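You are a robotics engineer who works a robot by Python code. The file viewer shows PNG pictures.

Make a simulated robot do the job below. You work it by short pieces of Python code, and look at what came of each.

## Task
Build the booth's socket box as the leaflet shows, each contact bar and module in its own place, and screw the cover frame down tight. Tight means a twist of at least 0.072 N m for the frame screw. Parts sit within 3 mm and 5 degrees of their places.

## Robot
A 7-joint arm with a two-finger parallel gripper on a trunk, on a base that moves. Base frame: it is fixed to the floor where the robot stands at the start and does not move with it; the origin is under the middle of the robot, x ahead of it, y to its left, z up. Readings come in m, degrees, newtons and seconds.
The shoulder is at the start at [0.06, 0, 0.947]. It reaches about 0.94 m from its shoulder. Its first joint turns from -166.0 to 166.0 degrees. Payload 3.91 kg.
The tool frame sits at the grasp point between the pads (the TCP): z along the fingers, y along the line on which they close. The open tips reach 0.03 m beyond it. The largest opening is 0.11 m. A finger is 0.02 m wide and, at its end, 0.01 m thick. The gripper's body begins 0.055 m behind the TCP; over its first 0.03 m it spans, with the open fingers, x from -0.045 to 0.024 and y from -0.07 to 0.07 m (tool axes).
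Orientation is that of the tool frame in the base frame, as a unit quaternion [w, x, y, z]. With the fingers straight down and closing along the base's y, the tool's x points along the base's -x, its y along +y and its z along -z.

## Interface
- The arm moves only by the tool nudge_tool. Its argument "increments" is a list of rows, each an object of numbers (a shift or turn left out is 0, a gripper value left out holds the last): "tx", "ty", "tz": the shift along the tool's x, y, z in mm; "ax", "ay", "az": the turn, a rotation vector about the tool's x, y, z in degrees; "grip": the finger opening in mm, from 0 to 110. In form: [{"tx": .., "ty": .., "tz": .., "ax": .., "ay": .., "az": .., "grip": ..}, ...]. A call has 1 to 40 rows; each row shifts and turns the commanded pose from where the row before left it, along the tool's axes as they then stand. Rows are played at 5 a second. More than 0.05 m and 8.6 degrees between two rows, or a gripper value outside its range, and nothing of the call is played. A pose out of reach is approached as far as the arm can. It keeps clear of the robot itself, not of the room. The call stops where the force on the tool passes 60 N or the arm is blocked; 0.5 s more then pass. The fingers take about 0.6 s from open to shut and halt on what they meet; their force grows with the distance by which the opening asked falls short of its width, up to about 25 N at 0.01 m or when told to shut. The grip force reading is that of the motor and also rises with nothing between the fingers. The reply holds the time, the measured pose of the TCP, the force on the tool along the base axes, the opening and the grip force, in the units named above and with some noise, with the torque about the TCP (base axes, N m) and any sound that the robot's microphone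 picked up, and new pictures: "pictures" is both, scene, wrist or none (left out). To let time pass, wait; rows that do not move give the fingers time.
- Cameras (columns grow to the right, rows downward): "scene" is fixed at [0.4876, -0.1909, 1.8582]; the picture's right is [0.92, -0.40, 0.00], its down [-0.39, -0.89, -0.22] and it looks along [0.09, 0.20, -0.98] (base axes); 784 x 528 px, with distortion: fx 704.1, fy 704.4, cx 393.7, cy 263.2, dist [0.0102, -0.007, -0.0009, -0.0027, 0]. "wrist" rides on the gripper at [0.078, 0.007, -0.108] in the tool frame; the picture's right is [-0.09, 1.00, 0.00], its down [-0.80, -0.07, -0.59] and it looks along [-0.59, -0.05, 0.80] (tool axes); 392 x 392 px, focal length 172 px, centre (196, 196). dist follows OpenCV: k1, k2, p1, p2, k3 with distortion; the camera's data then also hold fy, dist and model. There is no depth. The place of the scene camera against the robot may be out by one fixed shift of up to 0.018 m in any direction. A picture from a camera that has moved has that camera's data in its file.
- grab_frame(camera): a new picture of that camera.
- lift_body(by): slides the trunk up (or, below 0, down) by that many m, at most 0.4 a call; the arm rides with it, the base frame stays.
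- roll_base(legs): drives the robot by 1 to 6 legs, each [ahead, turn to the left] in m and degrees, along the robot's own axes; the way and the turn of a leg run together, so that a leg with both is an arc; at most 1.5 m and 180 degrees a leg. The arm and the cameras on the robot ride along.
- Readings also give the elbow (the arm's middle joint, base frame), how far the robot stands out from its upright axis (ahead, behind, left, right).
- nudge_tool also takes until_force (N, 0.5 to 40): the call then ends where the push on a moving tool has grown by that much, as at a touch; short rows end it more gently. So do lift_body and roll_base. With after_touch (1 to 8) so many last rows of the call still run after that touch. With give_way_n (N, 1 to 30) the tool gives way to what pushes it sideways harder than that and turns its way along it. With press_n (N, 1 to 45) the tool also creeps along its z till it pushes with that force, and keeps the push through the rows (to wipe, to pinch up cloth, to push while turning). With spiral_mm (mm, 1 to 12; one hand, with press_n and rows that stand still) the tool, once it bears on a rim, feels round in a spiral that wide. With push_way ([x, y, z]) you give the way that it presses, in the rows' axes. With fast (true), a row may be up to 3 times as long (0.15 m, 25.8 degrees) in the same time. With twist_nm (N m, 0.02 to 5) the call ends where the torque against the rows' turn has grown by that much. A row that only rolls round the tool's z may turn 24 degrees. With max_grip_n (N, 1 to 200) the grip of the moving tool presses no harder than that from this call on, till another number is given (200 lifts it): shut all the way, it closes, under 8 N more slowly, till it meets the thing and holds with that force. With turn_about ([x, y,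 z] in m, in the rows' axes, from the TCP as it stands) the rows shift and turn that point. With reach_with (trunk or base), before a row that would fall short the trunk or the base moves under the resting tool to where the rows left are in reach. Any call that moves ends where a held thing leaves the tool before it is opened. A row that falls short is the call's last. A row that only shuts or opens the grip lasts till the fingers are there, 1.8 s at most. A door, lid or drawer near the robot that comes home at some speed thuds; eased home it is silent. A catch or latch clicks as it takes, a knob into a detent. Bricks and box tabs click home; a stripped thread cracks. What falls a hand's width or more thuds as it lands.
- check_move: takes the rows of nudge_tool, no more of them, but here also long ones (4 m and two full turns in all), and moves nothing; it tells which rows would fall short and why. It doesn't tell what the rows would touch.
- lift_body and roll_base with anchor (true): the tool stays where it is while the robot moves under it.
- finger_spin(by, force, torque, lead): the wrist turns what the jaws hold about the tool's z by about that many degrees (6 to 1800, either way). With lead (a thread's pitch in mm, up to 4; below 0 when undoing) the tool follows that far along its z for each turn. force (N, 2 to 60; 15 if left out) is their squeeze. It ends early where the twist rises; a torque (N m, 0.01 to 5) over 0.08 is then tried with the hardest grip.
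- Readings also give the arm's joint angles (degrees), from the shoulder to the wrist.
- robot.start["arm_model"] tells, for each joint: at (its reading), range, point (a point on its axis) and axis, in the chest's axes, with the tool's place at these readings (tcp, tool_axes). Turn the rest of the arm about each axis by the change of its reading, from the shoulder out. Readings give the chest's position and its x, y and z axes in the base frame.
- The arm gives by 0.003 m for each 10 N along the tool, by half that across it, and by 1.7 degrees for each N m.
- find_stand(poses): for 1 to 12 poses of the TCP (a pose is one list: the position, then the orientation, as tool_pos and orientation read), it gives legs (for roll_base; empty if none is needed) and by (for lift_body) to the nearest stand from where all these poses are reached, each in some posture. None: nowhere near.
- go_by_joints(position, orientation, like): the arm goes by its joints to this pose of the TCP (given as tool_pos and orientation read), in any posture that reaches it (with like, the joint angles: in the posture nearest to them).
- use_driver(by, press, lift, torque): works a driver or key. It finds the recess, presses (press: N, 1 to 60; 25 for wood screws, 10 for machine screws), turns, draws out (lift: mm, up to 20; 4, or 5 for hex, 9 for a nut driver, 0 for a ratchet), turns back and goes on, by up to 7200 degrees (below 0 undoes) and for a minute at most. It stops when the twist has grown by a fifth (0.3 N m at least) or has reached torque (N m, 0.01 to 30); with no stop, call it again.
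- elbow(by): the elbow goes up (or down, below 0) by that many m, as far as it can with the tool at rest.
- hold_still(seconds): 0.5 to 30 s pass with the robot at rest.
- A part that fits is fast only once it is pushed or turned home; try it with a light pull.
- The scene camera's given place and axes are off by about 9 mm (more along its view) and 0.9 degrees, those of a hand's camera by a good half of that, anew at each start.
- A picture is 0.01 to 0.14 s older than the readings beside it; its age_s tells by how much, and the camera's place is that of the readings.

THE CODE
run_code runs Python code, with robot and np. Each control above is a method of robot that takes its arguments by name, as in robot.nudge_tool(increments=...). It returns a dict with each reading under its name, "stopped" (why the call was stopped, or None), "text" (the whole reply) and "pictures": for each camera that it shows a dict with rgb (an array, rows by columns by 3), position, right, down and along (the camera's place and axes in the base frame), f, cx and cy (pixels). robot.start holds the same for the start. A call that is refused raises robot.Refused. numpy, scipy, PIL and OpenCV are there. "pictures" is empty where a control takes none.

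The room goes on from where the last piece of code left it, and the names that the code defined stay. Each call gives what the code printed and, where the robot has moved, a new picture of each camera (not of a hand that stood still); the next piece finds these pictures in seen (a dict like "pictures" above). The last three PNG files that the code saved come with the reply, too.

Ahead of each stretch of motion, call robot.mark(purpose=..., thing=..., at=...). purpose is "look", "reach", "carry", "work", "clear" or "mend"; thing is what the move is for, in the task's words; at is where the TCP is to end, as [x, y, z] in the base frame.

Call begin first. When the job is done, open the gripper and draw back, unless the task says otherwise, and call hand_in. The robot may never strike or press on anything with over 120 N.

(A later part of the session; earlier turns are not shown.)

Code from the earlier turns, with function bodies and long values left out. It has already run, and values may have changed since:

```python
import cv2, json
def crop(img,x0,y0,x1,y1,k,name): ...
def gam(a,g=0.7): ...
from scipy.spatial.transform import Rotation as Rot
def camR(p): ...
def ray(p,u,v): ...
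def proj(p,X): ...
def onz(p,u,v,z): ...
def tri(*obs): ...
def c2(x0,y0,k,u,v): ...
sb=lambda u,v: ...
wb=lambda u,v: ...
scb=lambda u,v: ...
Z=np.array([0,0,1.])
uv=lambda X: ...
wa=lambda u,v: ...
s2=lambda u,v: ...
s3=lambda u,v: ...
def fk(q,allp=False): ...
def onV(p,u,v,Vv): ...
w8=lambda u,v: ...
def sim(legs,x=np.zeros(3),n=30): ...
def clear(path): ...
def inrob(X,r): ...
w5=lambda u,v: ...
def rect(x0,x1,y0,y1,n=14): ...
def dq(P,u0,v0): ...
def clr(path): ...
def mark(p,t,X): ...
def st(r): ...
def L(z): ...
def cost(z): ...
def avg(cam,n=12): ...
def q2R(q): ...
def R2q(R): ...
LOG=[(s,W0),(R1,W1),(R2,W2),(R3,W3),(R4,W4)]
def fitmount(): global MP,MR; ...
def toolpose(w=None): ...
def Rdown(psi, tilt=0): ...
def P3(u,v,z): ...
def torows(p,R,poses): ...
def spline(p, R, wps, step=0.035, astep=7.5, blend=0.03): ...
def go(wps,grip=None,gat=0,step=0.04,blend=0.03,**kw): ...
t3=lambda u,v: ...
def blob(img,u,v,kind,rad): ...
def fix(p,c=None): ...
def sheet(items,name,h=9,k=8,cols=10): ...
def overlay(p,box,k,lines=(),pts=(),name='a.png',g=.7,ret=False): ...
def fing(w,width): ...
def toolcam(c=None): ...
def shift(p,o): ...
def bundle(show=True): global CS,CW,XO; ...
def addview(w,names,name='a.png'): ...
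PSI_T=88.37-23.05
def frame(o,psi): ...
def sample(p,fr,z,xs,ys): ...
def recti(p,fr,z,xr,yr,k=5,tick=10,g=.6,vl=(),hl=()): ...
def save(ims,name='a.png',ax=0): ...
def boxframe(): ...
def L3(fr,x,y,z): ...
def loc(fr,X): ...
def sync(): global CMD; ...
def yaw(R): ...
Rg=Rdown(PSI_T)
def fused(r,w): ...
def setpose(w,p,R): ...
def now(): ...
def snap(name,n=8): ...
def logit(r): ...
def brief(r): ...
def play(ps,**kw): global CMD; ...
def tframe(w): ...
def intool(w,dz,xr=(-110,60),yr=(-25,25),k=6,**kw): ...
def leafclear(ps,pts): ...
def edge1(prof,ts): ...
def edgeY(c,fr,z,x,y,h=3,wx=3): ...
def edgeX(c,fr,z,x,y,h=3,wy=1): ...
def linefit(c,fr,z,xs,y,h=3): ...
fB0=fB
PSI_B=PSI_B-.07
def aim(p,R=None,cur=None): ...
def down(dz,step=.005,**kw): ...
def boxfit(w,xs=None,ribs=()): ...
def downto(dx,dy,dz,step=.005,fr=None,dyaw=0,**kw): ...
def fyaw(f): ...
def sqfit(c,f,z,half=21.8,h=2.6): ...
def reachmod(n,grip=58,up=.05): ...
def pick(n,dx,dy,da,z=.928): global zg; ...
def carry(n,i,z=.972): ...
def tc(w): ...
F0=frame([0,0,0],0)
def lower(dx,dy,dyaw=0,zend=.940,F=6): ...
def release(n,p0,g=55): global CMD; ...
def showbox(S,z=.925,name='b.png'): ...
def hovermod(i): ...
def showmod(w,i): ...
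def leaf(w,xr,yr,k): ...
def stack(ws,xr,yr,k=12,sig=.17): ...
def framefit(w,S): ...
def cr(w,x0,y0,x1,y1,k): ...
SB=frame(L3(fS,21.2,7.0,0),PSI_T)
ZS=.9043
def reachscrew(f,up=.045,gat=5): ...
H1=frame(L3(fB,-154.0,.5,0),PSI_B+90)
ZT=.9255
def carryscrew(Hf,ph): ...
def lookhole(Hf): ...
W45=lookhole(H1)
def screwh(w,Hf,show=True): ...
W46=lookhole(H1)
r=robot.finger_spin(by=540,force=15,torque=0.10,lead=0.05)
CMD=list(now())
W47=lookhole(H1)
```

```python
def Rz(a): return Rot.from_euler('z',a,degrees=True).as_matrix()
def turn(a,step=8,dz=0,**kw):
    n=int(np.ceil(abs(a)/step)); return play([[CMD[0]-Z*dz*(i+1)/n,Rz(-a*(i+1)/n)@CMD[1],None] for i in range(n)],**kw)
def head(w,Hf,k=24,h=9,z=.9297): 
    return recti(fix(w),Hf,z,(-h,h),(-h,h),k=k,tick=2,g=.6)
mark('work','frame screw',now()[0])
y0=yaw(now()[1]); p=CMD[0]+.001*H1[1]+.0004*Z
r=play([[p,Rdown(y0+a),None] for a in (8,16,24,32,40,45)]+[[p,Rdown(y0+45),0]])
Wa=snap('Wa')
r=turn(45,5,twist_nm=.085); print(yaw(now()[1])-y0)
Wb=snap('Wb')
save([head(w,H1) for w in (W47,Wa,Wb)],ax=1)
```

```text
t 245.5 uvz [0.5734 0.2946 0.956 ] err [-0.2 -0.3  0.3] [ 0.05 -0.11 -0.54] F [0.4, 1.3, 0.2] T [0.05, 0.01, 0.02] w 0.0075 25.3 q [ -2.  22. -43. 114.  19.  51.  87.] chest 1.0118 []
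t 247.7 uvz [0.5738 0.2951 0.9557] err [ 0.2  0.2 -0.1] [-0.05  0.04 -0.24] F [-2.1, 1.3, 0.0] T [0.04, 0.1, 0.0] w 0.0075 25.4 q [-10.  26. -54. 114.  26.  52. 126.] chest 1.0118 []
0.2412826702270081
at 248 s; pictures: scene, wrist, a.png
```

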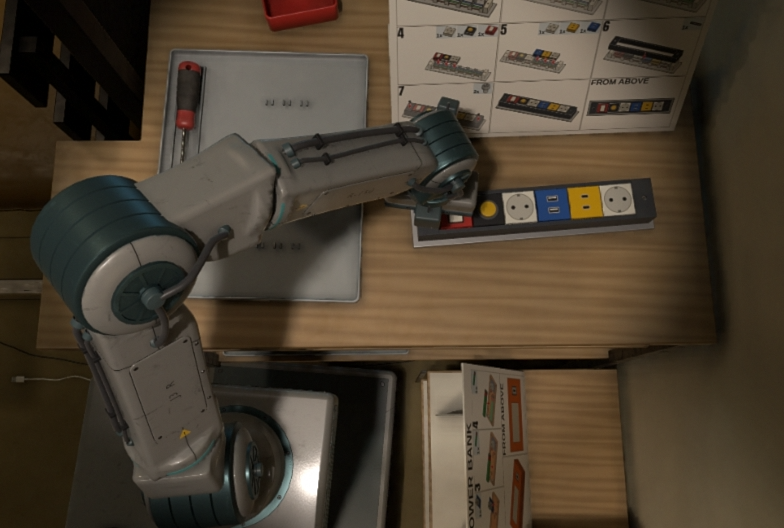

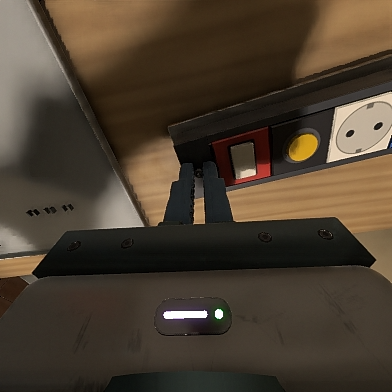

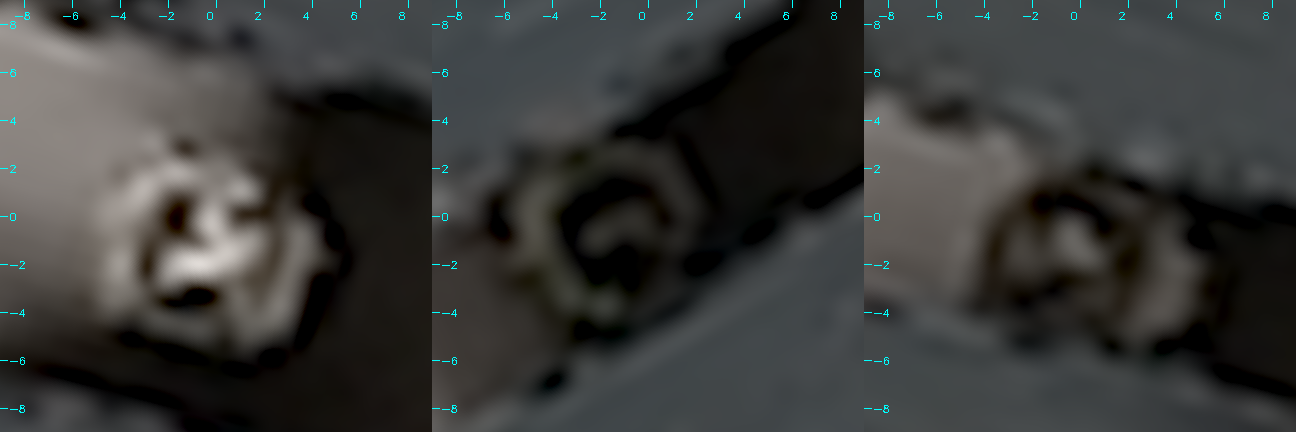

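```python
r=play([[CMD[0],CMD[1],15]])
Wc=snap('Wc',16)
save([np.concatenate([head(w,H1,k=20) for w in (W45,W46,W47,Wc)],1),np.concatenate([cv2.resize(gam(w['rgb'][164:184,189:209],.6).astype(np.uint8),(360,360),interpolation=cv2.INTER_NEAREST) for w in (W45,W46,W47,Wc)],1)])
for w in (W45,W46,W47,Wc):
    c=fix(w); a=np.mean([edgeX(c,H1,ZT,-28.5,y,2.5,1) for y in (0,3,6,9)]); print(np.round([a,[edgeX(c,H1,ZT,27.5,y,2.5,3) for y in (0,)][0],edgeX(c,H1,ZT,2.2,-1.5,2.2,1)],2))
```

```text
t 248.2 uvz [0.5753 0.2946 0.9566] err [ 1.7 -0.3  0.9] [ 0.04 -0.   -0.08] F [0.8, 0.1, -0.3] T [0.05, 0.0, -0.01] w 0.0147 0.0 q [-10.  26. -54. 114.  26.  53. 126.] chest 1.0119 ['mean force: [-0.87, 0.44, -1.05]']
[-29.22  27.15   0.96]
[-29.41  26.99   1.53]
[-29.07  27.39   1.78]
[-29.12  27.48   2.22]
at 248 s; pictures: scene, wrist, a.png
```

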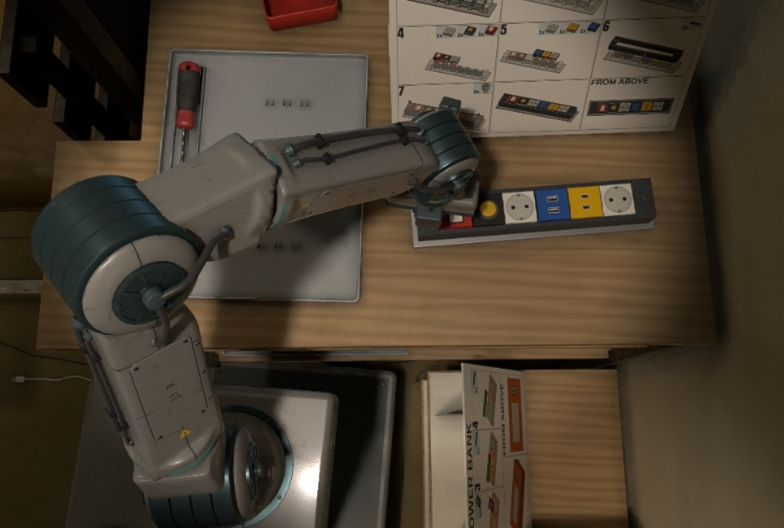

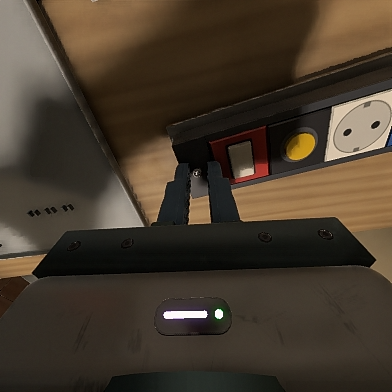

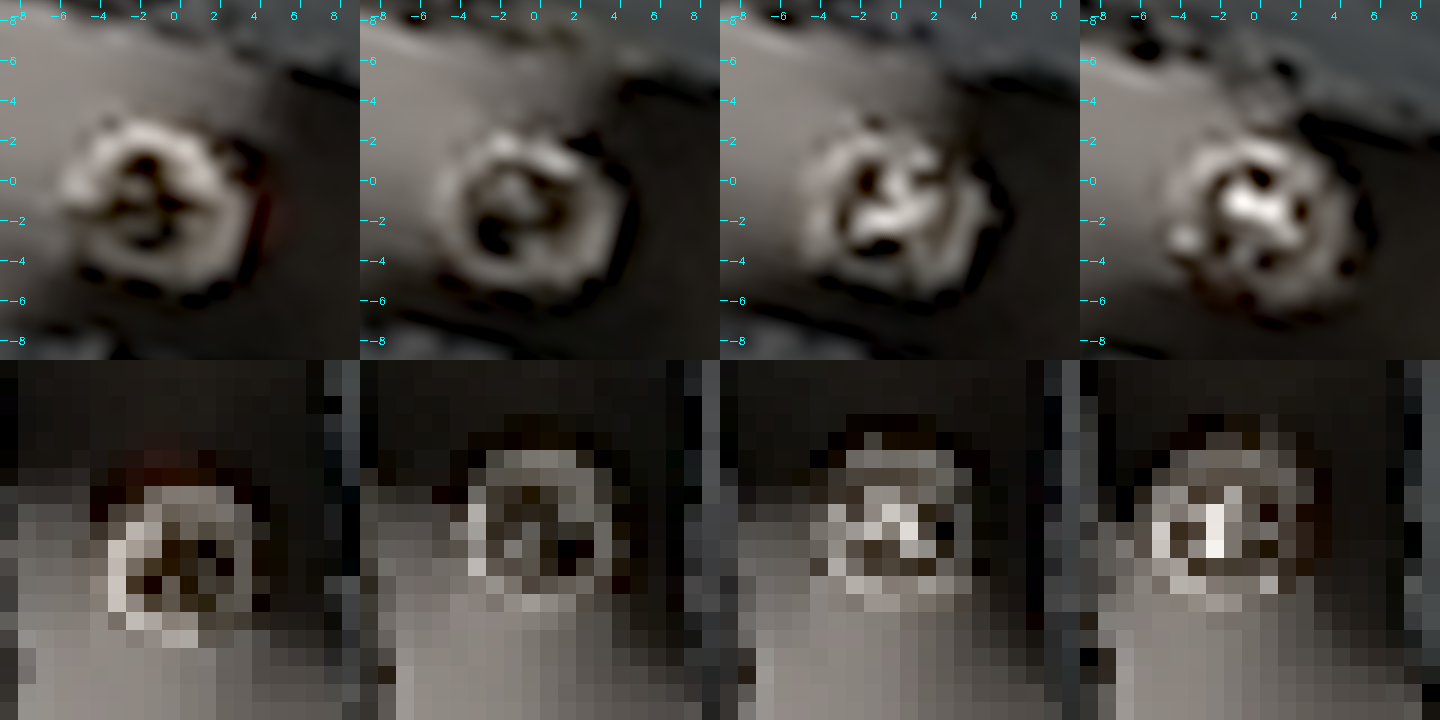

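```python
mark('work','frame screw',now()[0])
r=robot.finger_spin(by=810,force=25,torque=0.10,lead=0.1); logit(r); CMD=list(now()); brief(r); print(loc(H1,now()[0]),yaw(now()[1])-PSI_B)
W48=lookhole(H1)
```

```text
t 280.1 uvz [0.5734 0.2951 0.9549] err [0. 0. 0.] [0. 0. 0.] F [0.3, -0.1, -0.1] T [0.0, -0.02, -0.01] w 0.0147 0.0 q [ -23.   75. -103.  114.   71.   95.  138.] chest 1.0118 ['mean force: [0.11, -0.12, 0.32]', 'fingers rolled: 286.0', 'strokes: 5', 'stopped: it turns too hard, or the strokes slip, at about 0.09 N m']
[ -1.31  -0.83 954.94] -150.46261024465193
[ -1.31  -0.83 954.94] [  31.28  -67.59 1060.21] [-0.163   0.1573]
at 280 s; pictures: scene, wrist, a.png
```

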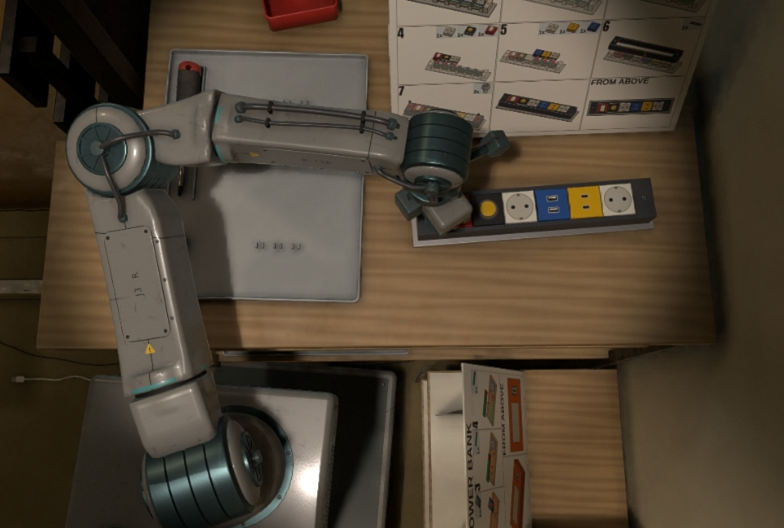

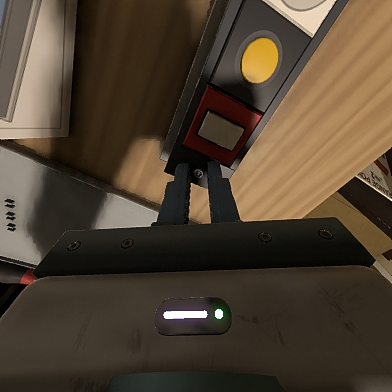

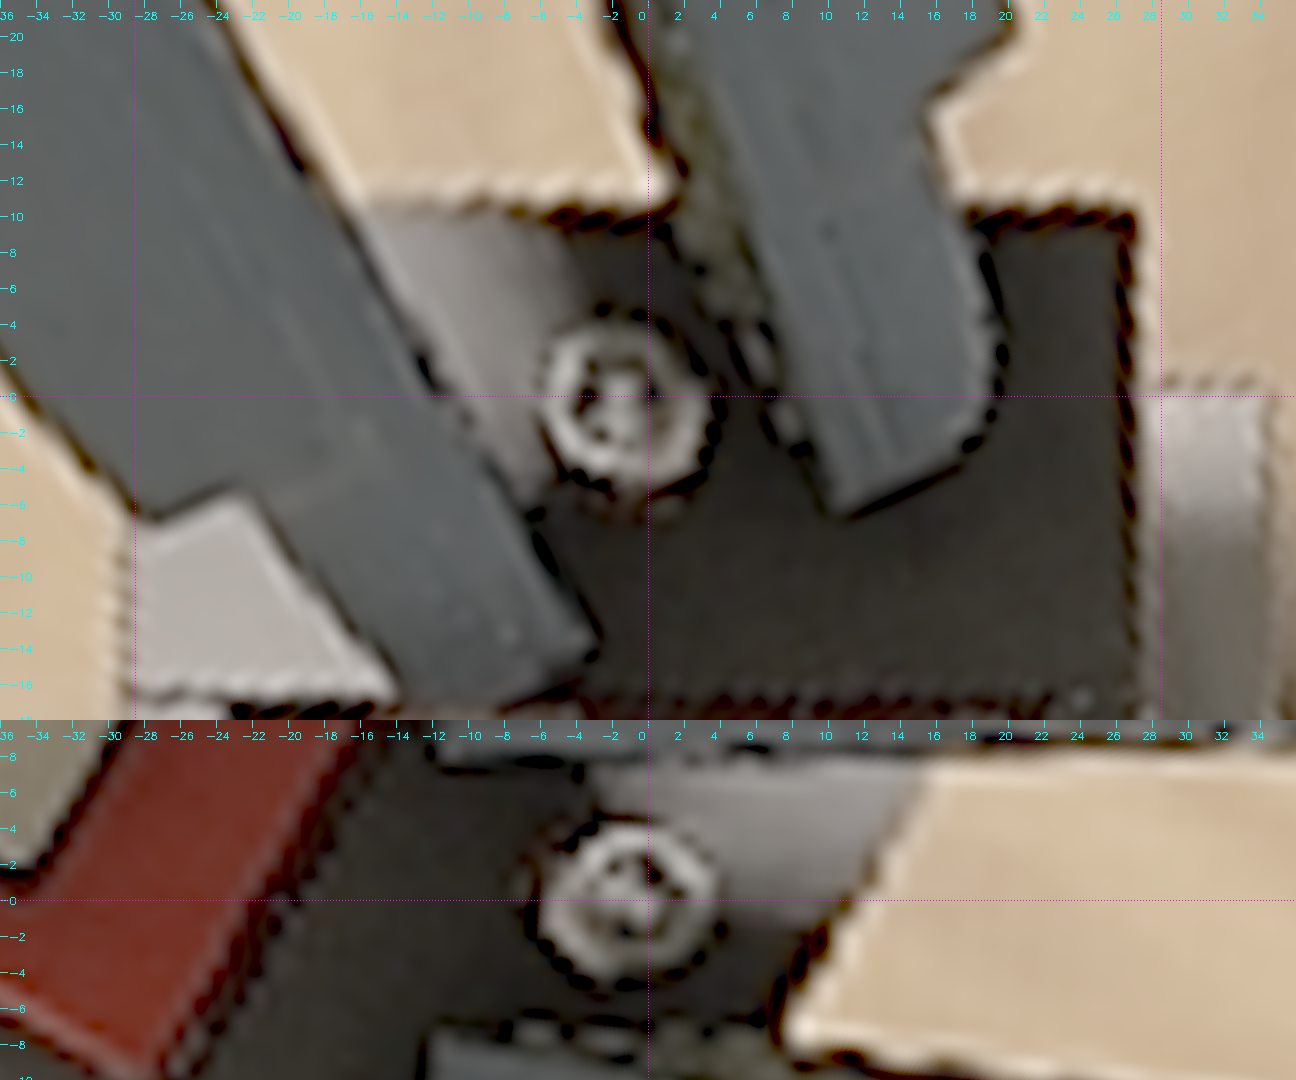

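```python
def rollto(psi,grip=None,p=None,step=20):
    a=(psi-yaw(CMD[1])+180)%360-180
    if a<-1: a+=360 if a<-100 else 0
    n=max(1,int(np.ceil(abs(a)/step))+1); v=np.minimum(1,np.minimum(np.arange(n)+1,n-np.arange(n))/2.); f=np.cumsum(v)/v.sum()
    return [[CMD[0] if p is None else p,Rz(a*x)@CMD[1],grip if i==0 else None] for i,x in enumerate(f)]
p=CMD[0]+.001*Z
mark('work','frame screw',p)
r=play([[p,CMD[1],17.8]]+rollto(PSI_B+20,p=p)); print(loc(H1,now()[0]),yaw(now()[1])-PSI_B)
def seehead(zh=.9285):
    w=snap('Wd'); save([recti(tc(w),F0,zh-now()[0][2],(-20,20),(-12,12),k=25,tick=2,hl=(0,),vl=(0,),g=.45)]); return w
Wd=seehead()
print('Tz baseline',np.mean([r_['wrist_torque'][2] for r_,w in LOG]),np.median([r_['wrist_torque'][2] for r_,w in LOG]))
```

```text
t 282.8 uvz [0.5735 0.2952 0.9559] err [ 0.1  0.1 -0. ] [-0.08  0.03 -0.1 ] F [-0.1, 0.1, -0.4] T [-0.01, 0.02, -0.01] w 0.0174 0.1 q [-25.  49. -84. 114.  53.  70. -20.] chest 1.0118 []
[ -1.21  -0.93 955.94] 20.095881653520763
Tz baseline -0.006265060240963856 -0.01
at 283 s; pictures: scene, wrist, a.png
```

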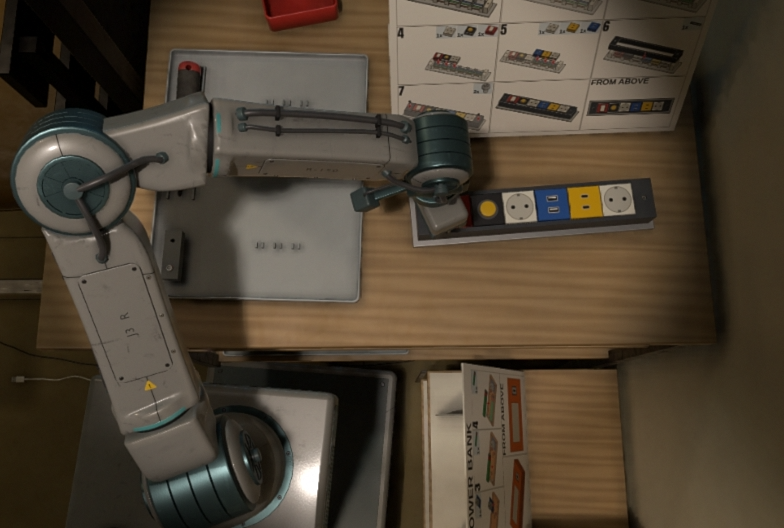

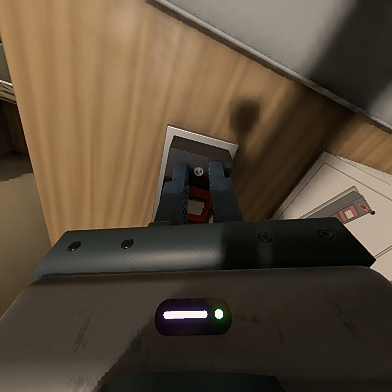

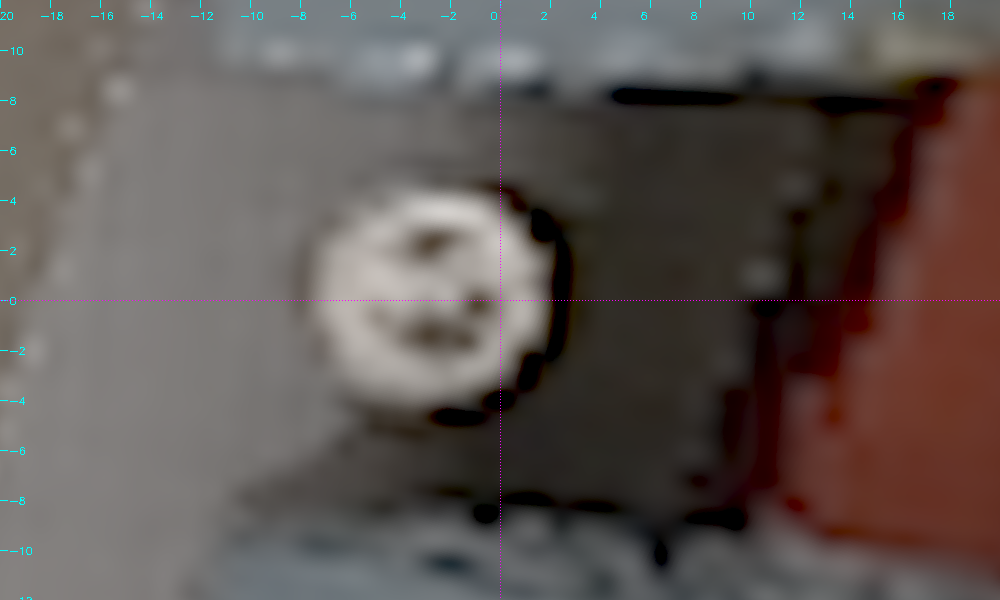

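```python
r=play([[CMD[0],CMD[1],0]])
assert r['gripper_width']>.006
r=turn(24,2,twist_nm=.09); print(yaw(now()[1])-PSI_B,loc(H1,now()[0]))
T=[r['wrist_torque'][2]]
for i in range(2):
    r=robot.hold_still(seconds=.5); T.append(r['wrist_torque'][2])
print(T,r['text'])
```

```text
t 283.4 uvz [0.5736 0.2951 0.9559] err [ 0.3 -0.   0. ] [-0.04  0.   -0.06] F [-0.6, 0.6, 0.6] T [-0.02, 0.0, 0.0] w 0.0075 25.0 q [-25.  49. -84. 114.  53.  70. -20.] chest 1.0118 ['mean force: [-0.46, 0.12, 0.31]']
t 286.1 uvz [0.5737 0.2956 0.9565] err [0.4 0.5 0.6] [0.16 0.04 0.07] F [-1.9, -2.8, 0.3] T [-0.08, 0.03, -0.01] w 0.0075 24.5 q [-25.  53. -88. 114.  56.  74.   2.] chest 1.0132 []
-4.071973359554285 [ -0.82  -1.22 956.51]
[-0.01, -0.03, -0.03] t: 287.1
tool_pos: [0.643, 0.0476, 0.956]
orientation: [0.001, 0.197, 0.98, -0.001]
ft_force: [-1.6, -2.6, 0.1]
mean force: [-1.36, -2.59, 0.17]
wrist_torque: [-0.08, 0.05, -0.03]
gripper_width: 0.0075
grip_force: 25.0
joint angles: [-25.2, 53.5, -87.5, 114.4, 56.5, 73.7, 1.8]
elbow: [0.3101, 0.1423, 1.2376]
trunk travel left (down, up): [-0.458, 0.152]
robot x, y, heading: [0.2381, -0.2189, 62.4]
stands out: [0.481, 0.25, 0.258, 0.286]
chest position: [0.2353, -0.2177, 1.0132]
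chest axes: [[0.4612, 0.8873, 0.0002], [-0.8873, 0.4612, 0.0], [-0.0001, -0.0002, 1.0]]
stops so far: 1
at 287 s; pictures: scene, wrist
```

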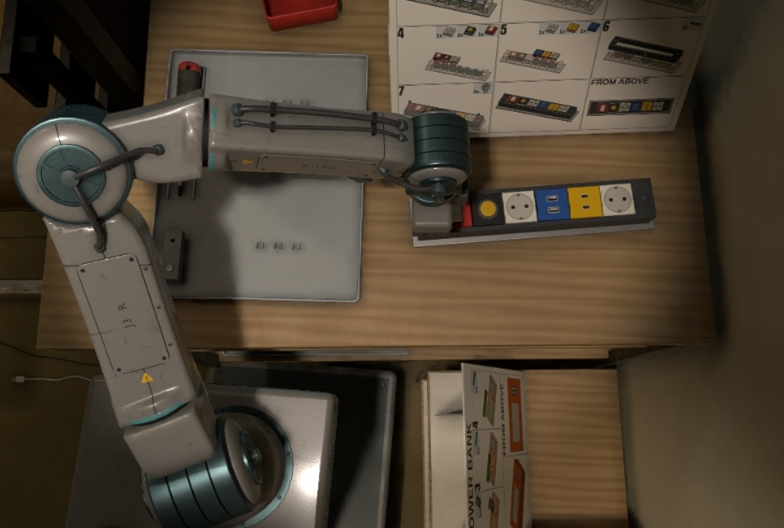

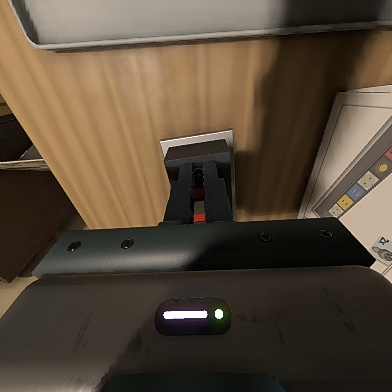

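```python
r=turn(21,3,twist_nm=.06); print(yaw(now()[1])-PSI_B,loc(H1,now()[0]))
```

```text
t 289.7 uvz [0.5732 0.2949 0.9549] err [-0.2 -0.2 -1. ] [0.19 0.16 0.02] F [0.7, -0.7, -0.7] T [-0.03, 0.0, 0.06] w 0.0073 25.0 q [-25.  57. -90. 114.  60.  77.  20.] chest 1.0127 []
-25.022508858711628 [ -1.53  -0.65 954.94]
at 290 s; pictures: scene, wrist
```

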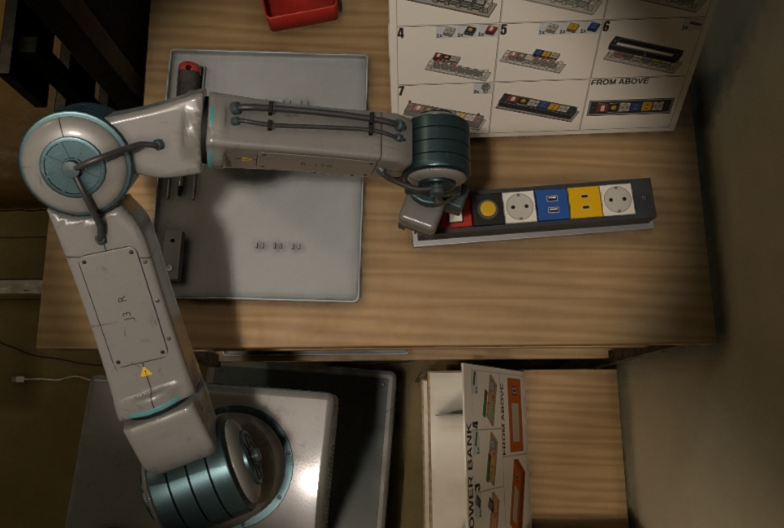

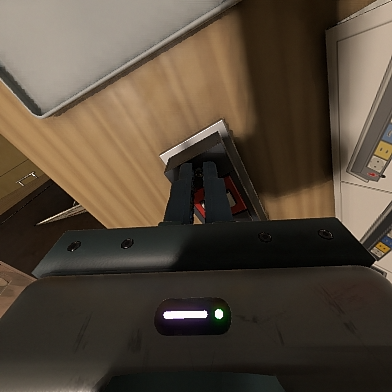

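```python
def torque(n=6):
    T=[];F=[]
    for i in range(n):
        r=robot.nudge_tool(increments=[{}]); T.append(r['wrist_torque']); F.append(r['ft_force'])
    logit(r); T=np.array(T); print('t',r['t'],'Tz',T[:,2],'mean',T.mean(0),'F',np.mean(F,0)); return T[:,2].mean()
torque(6)
```

```text
t 291.4 Tz [0.04 0.02 0.04 0.   0.02 0.02] mean [ 0.0083 -0.0067  0.0233] F [-0.7167  0.0167  0.45  ]
at 291 s; pictures: scene, wrist
```

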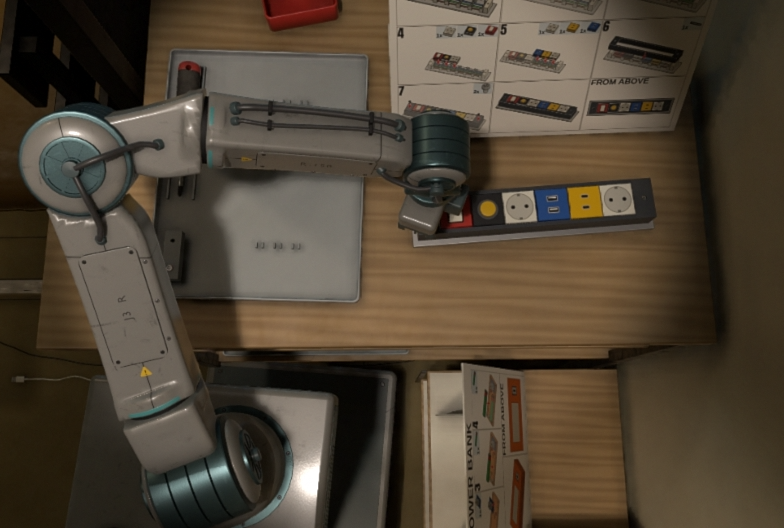

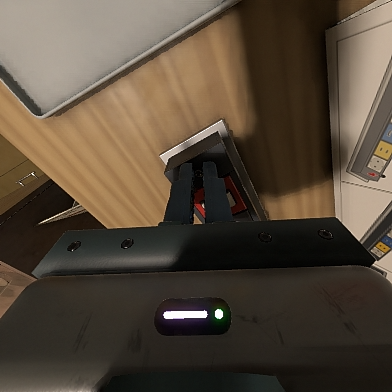

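```python
r=play([[CMD[0],CMD[1],17.5]]+rollto(PSI_B+20)); print(loc(H1,now()[0]),yaw(now()[1])-PSI_B)
We=snap('We',16)
save([np.concatenate([head(w,H1,k=24,z=.9275) for w in (W48,Wd,We)],1),np.concatenate([cv2.resize(gam(w['rgb'][162:182,189:209],1).astype(np.uint8),(432,432),interpolation=cv2.INTER_NEAREST) for w in (W48,Wd,We)],1)])
```

```text
t 293.2 uvz [0.574  0.2955 0.9564] err [0.6 0.4 0.4] [-0.06  0.12  0.01] F [-0.9, -0.5, -0.1] T [0.03, 0.0, 0.0] w 0.0172 0.1 q [-25.  49. -84. 114.  53.  70. -20.] chest 1.013 []
[ -0.93  -1.44 956.36] 19.99333723825622
at 293 s; pictures: scene, wrist, a.png
```

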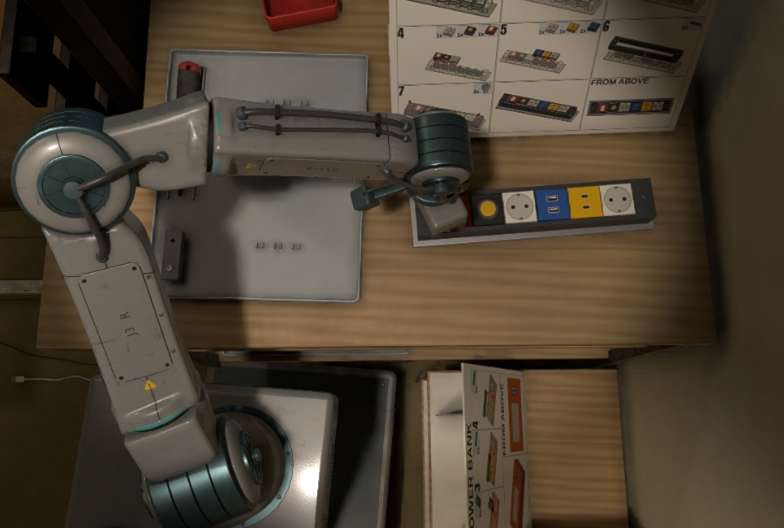

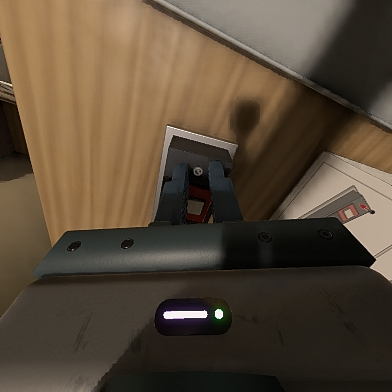

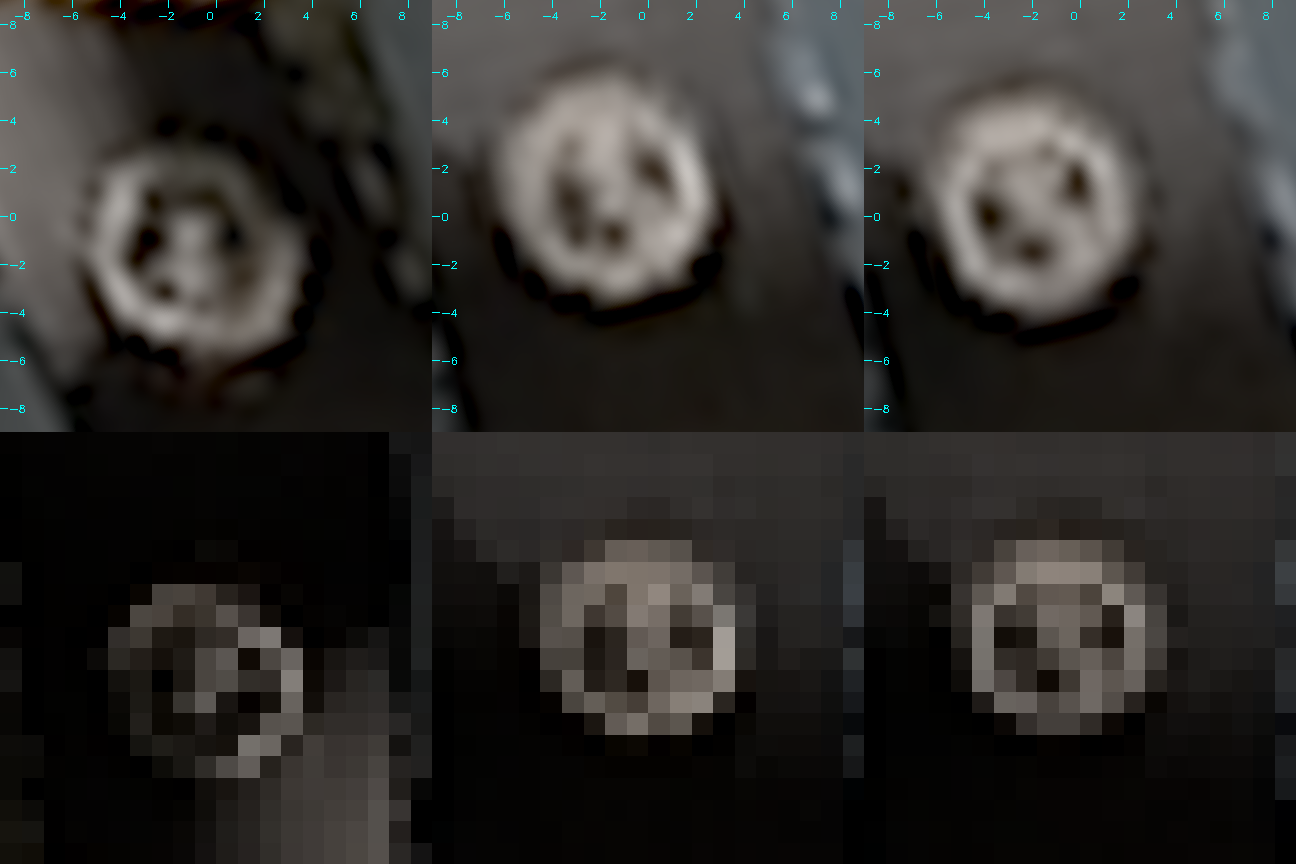

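```python
p=CMD[0]-.0004*Z
r=play([[p,CMD[1],None],[p,CMD[1],0]])
def creep(n=14,a=.3):
    global CMD
    out=[]
    for i in range(n):
        r=robot.nudge_tool(increments=[{'az':a}]); CMD[1]=CMD[1]@Rz(a); out.append([r['t'],r['wrist_torque'][2],r['ft_force'][2],yaw(q2R(r['orientation'])),r['joint angles'][6]])
    logit(r); out=np.array(out); print(out.T); return out
o=creep()
```

```text
t 293.8 uvz [0.5734 0.2952 0.9564] err [-0.   0.1  0.8] [-0.05  0.1   0.04] F [0.3, -0.2, -0.9] T [0.0, -0.02, 0.0] w 0.0073 24.9 q [-25.  49. -84. 114.  53.  70. -20.] chest 1.013 []
[[294.3    294.5    294.9    295.1    295.5    295.9    296.1    296.6    297.1    297.5    298.     298.3    298.7    299.    ]
 [ -0.01    -0.03     0.       0.01     0.02     0.01    -0.01     0.01    -0.03    -0.01    -0.03    -0.03     0.01     0.01  ]
 [  0.      -0.3     -0.4      0.5      0.1      0.3      0.5      0.3      1.6     -0.1     -0.4      0.4      0.      -0.3   ]
 [  1.0311   1.0311   0.4584   0.4584  -0.0001  -0.9168  -0.9168  -1.2607  -1.2605  -1.6042  -1.7187  -2.1771  -2.7497  -2.7497]
 [-19.2    -19.2    -18.8    -18.7    -18.3    -17.8    -17.7    -17.3    -17.6    -17.2    -17.1    -16.7    -16.2    -16.2   ]]
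at 299 s; pictures: scene, wrist
```

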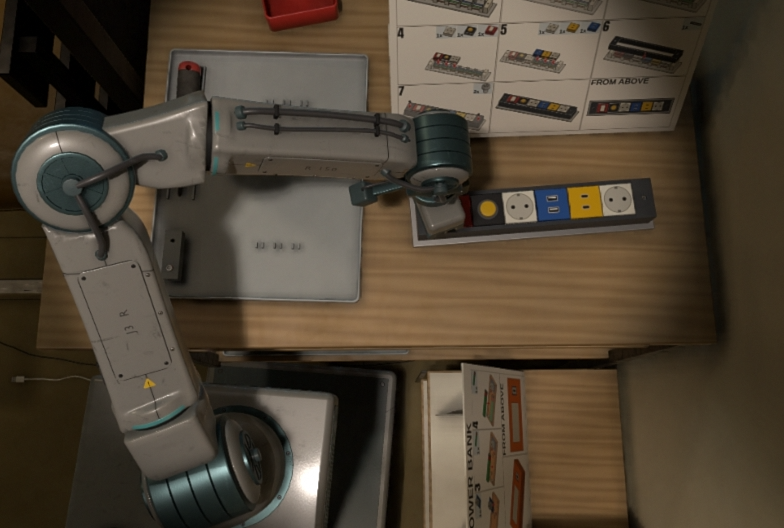

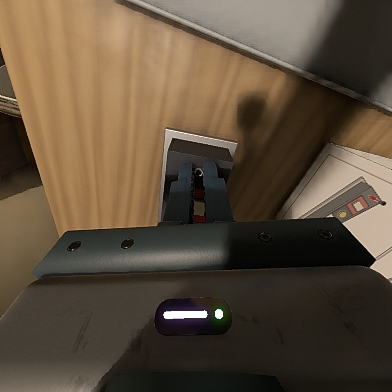

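```python
Wf=snap('Wf',16)
r=turn(52,13,twist_nm=.08); print(yaw(now()[1])-PSI_B,loc(H1,now()[0]))
Wg2=snap('Wg2',16)
save([np.concatenate([head(w,H1,k=24,z=.9275) for w in (We,Wf,Wg2)],1),np.concatenate([cv2.resize(gam(w['rgb'][162:182,189:209],.7).astype(np.uint8),(432,432),interpolation=cv2.INTER_NEAREST) for w in (We,Wf,Wg2)],1)])
```

```text
t 300.2 uvz [0.5729 0.2949 0.9564] err [-0.5 -0.2  0.9] [ 0.19 -0.03  0.31] F [-1.3, -0.8, -0.6] T [0.0, 0.07, -0.04] w 0.0073 24.9 q [-25.  59. -92. 114.  61.  79.  31.] chest 1.013 []
-36.508203568930085 [ -1.44  -0.31 956.4 ]
at 300 s; pictures: scene, wrist, a.png
```

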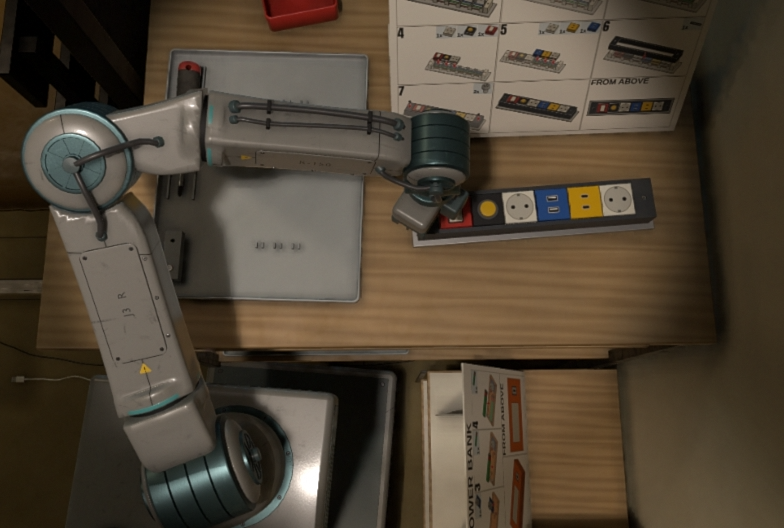

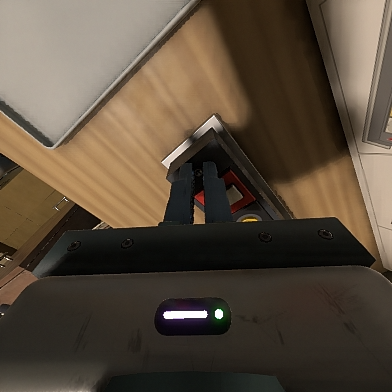

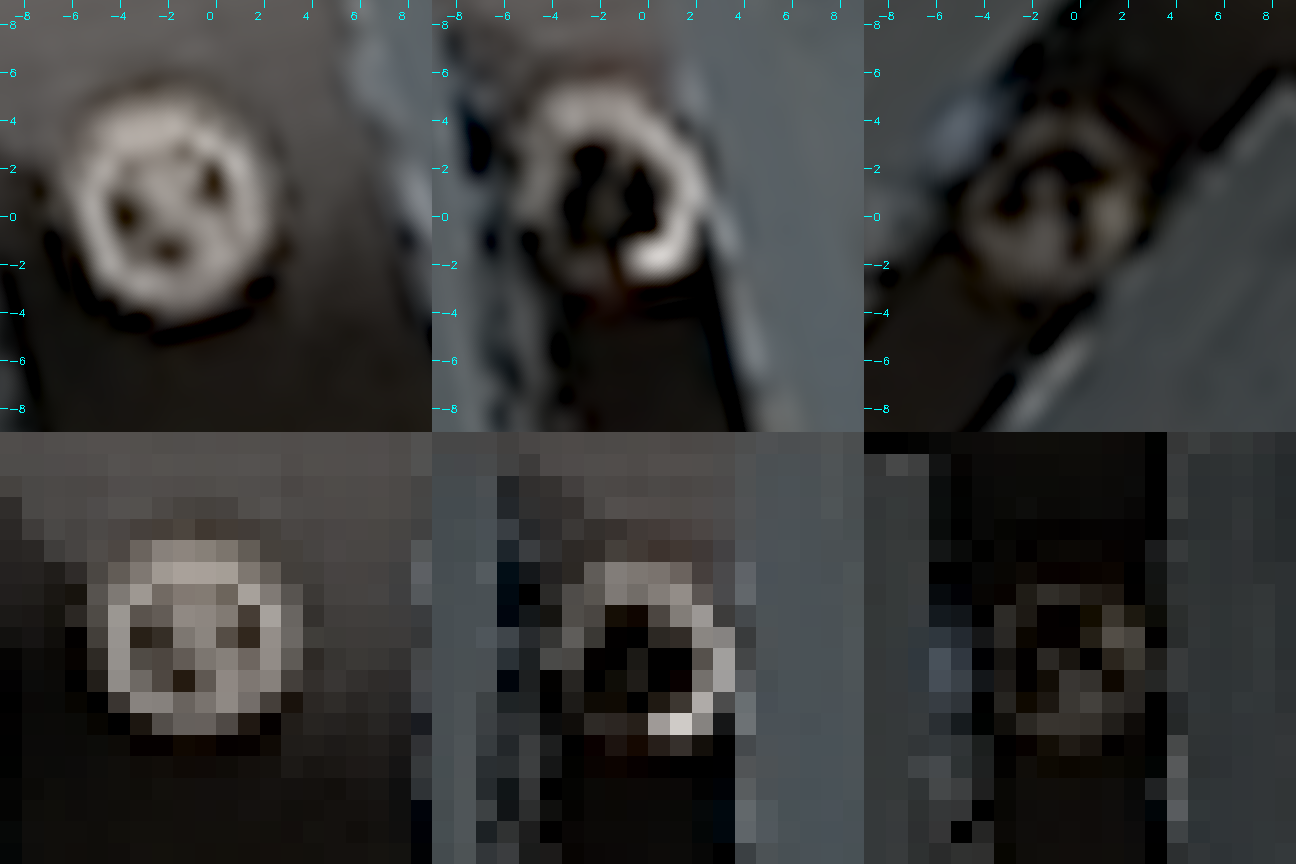

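```python
r=turn(10,2.5,twist_nm=.03); print(yaw(now()[1])-PSI_B,loc(H1,now()[0]))
p=L3(H1,-1.2,-1.0,.9562)
r=play([[CMD[0],CMD[1],17.5]]+rollto(PSI_B+20,p=p)); print(loc(H1,now()[0]),yaw(now()[1])-PSI_B)
Wh2=snap('Wh2',16)
save([np.concatenate([head(w,H1,k=24,z=.9275) for w in (Wd,We,Wh2)],1),np.concatenate([cv2.resize(gam(w['rgb'][162:182,189:209],1).astype(np.uint8),(432,432),interpolation=cv2.INTER_NEAREST) for w in (Wd,We,Wh2)],1)])
```

```text
t 301.3 uvz [0.5734 0.2947 0.9553] err [-0.  -0.4 -0.2] [0.25 0.06 0.13] F [-0.9, -1.1, 0.3] T [-0.01, 0.05, -0.06] w 0.0078 25.5 q [-25.  61. -93. 114.  62.  81.  40.] chest 1.0127 []
-46.32549698246795 [ -1.68  -0.79 955.31]
t 303.2 uvz [0.5745 0.2957 0.9568] err [1.  0.5 0.6] [-0.02  0.2  -0.17] F [-0.4, -0.5, 0.2] T [0.01, 0.0, -0.01] w 0.0175 0.0 q [-25.  50. -84. 114.  54.  70. -20.] chest 1.0129 []
[ -0.78  -2.03 956.75] 20.171029219712665
at 303 s; pictures: scene, wrist, a.png
```

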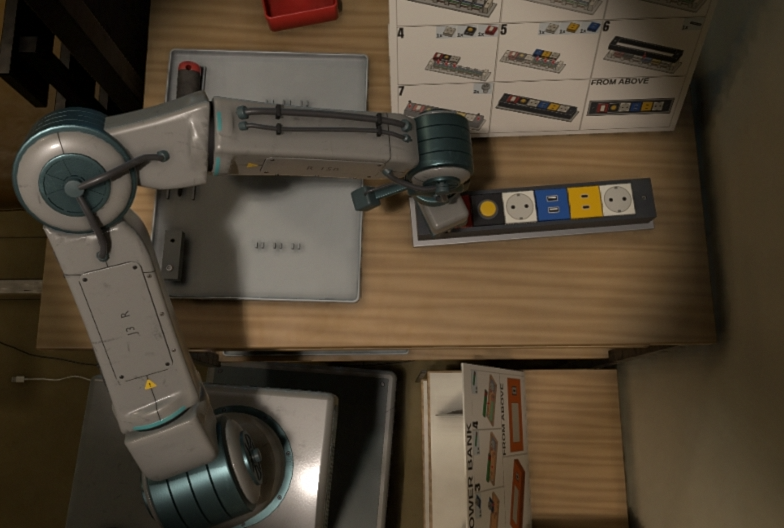

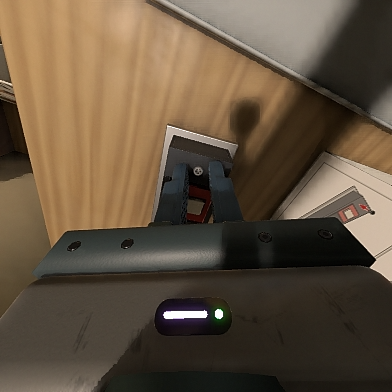

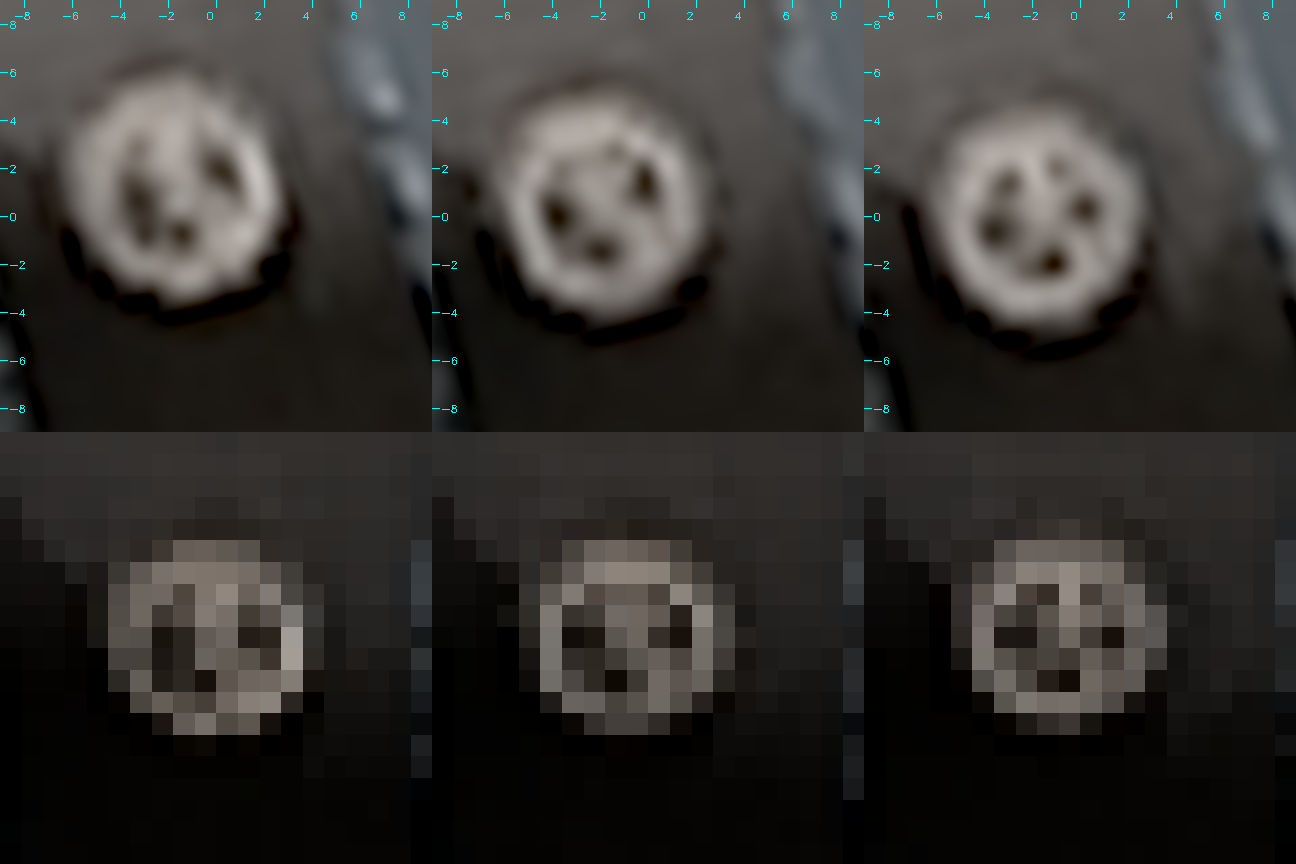

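```python
SA=frame(L3(SB,-39.6,.4,0),PSI_T)
def reachscrew(f,up=.03):
    mark('reach','frame screw',L3(f,0,0,.931))
    ps=spline(*CMD,[(CMD[0]+up*Z,CMD[1]),(L3(f,0,0,.985),Rg),(L3(f,0,0,.948),Rg)],step=.04,blend=.02)
    ps+= [[L3(f,0,0,z),Rg,None] for z in (.945,.943,.942)]
    t=robot.check_move(increments=torows(*CMD,ps))['text']; assert t.startswith('every'),t
    r=play(ps); w=snap('Ws'); print(loc(f,now()[0]))
    save([recti(fix(w),f,ZS,(-25,55),(-16,16),k=16,tick=2,hl=(0,),vl=(0,40),g=.45)])
reachscrew(SA)
S50=avg('scene',24)
save([recti(fix(S50),fB0,.9252,(-180,180),(-50,40),k=4.2,hl=(0,),vl=(-153.2,153.2),g=.5)],'b.png')
```

```text
t 306.7 uvz [0.2137 0.2228 0.9415] err [-0.4  0.9 -0.5] [ 0.03 -0.1   0.27] F [1.2, -0.4, 1.1] T [-0.01, -0.01, 0.0] w 0.0175 0.0 q [-101.   49. -103.  141.   54.   66.  -39.] chest 1.0126 []
[  0.93   0.43 941.53]
at 307 s; pictures: scene, wrist, a.png, b.png
```

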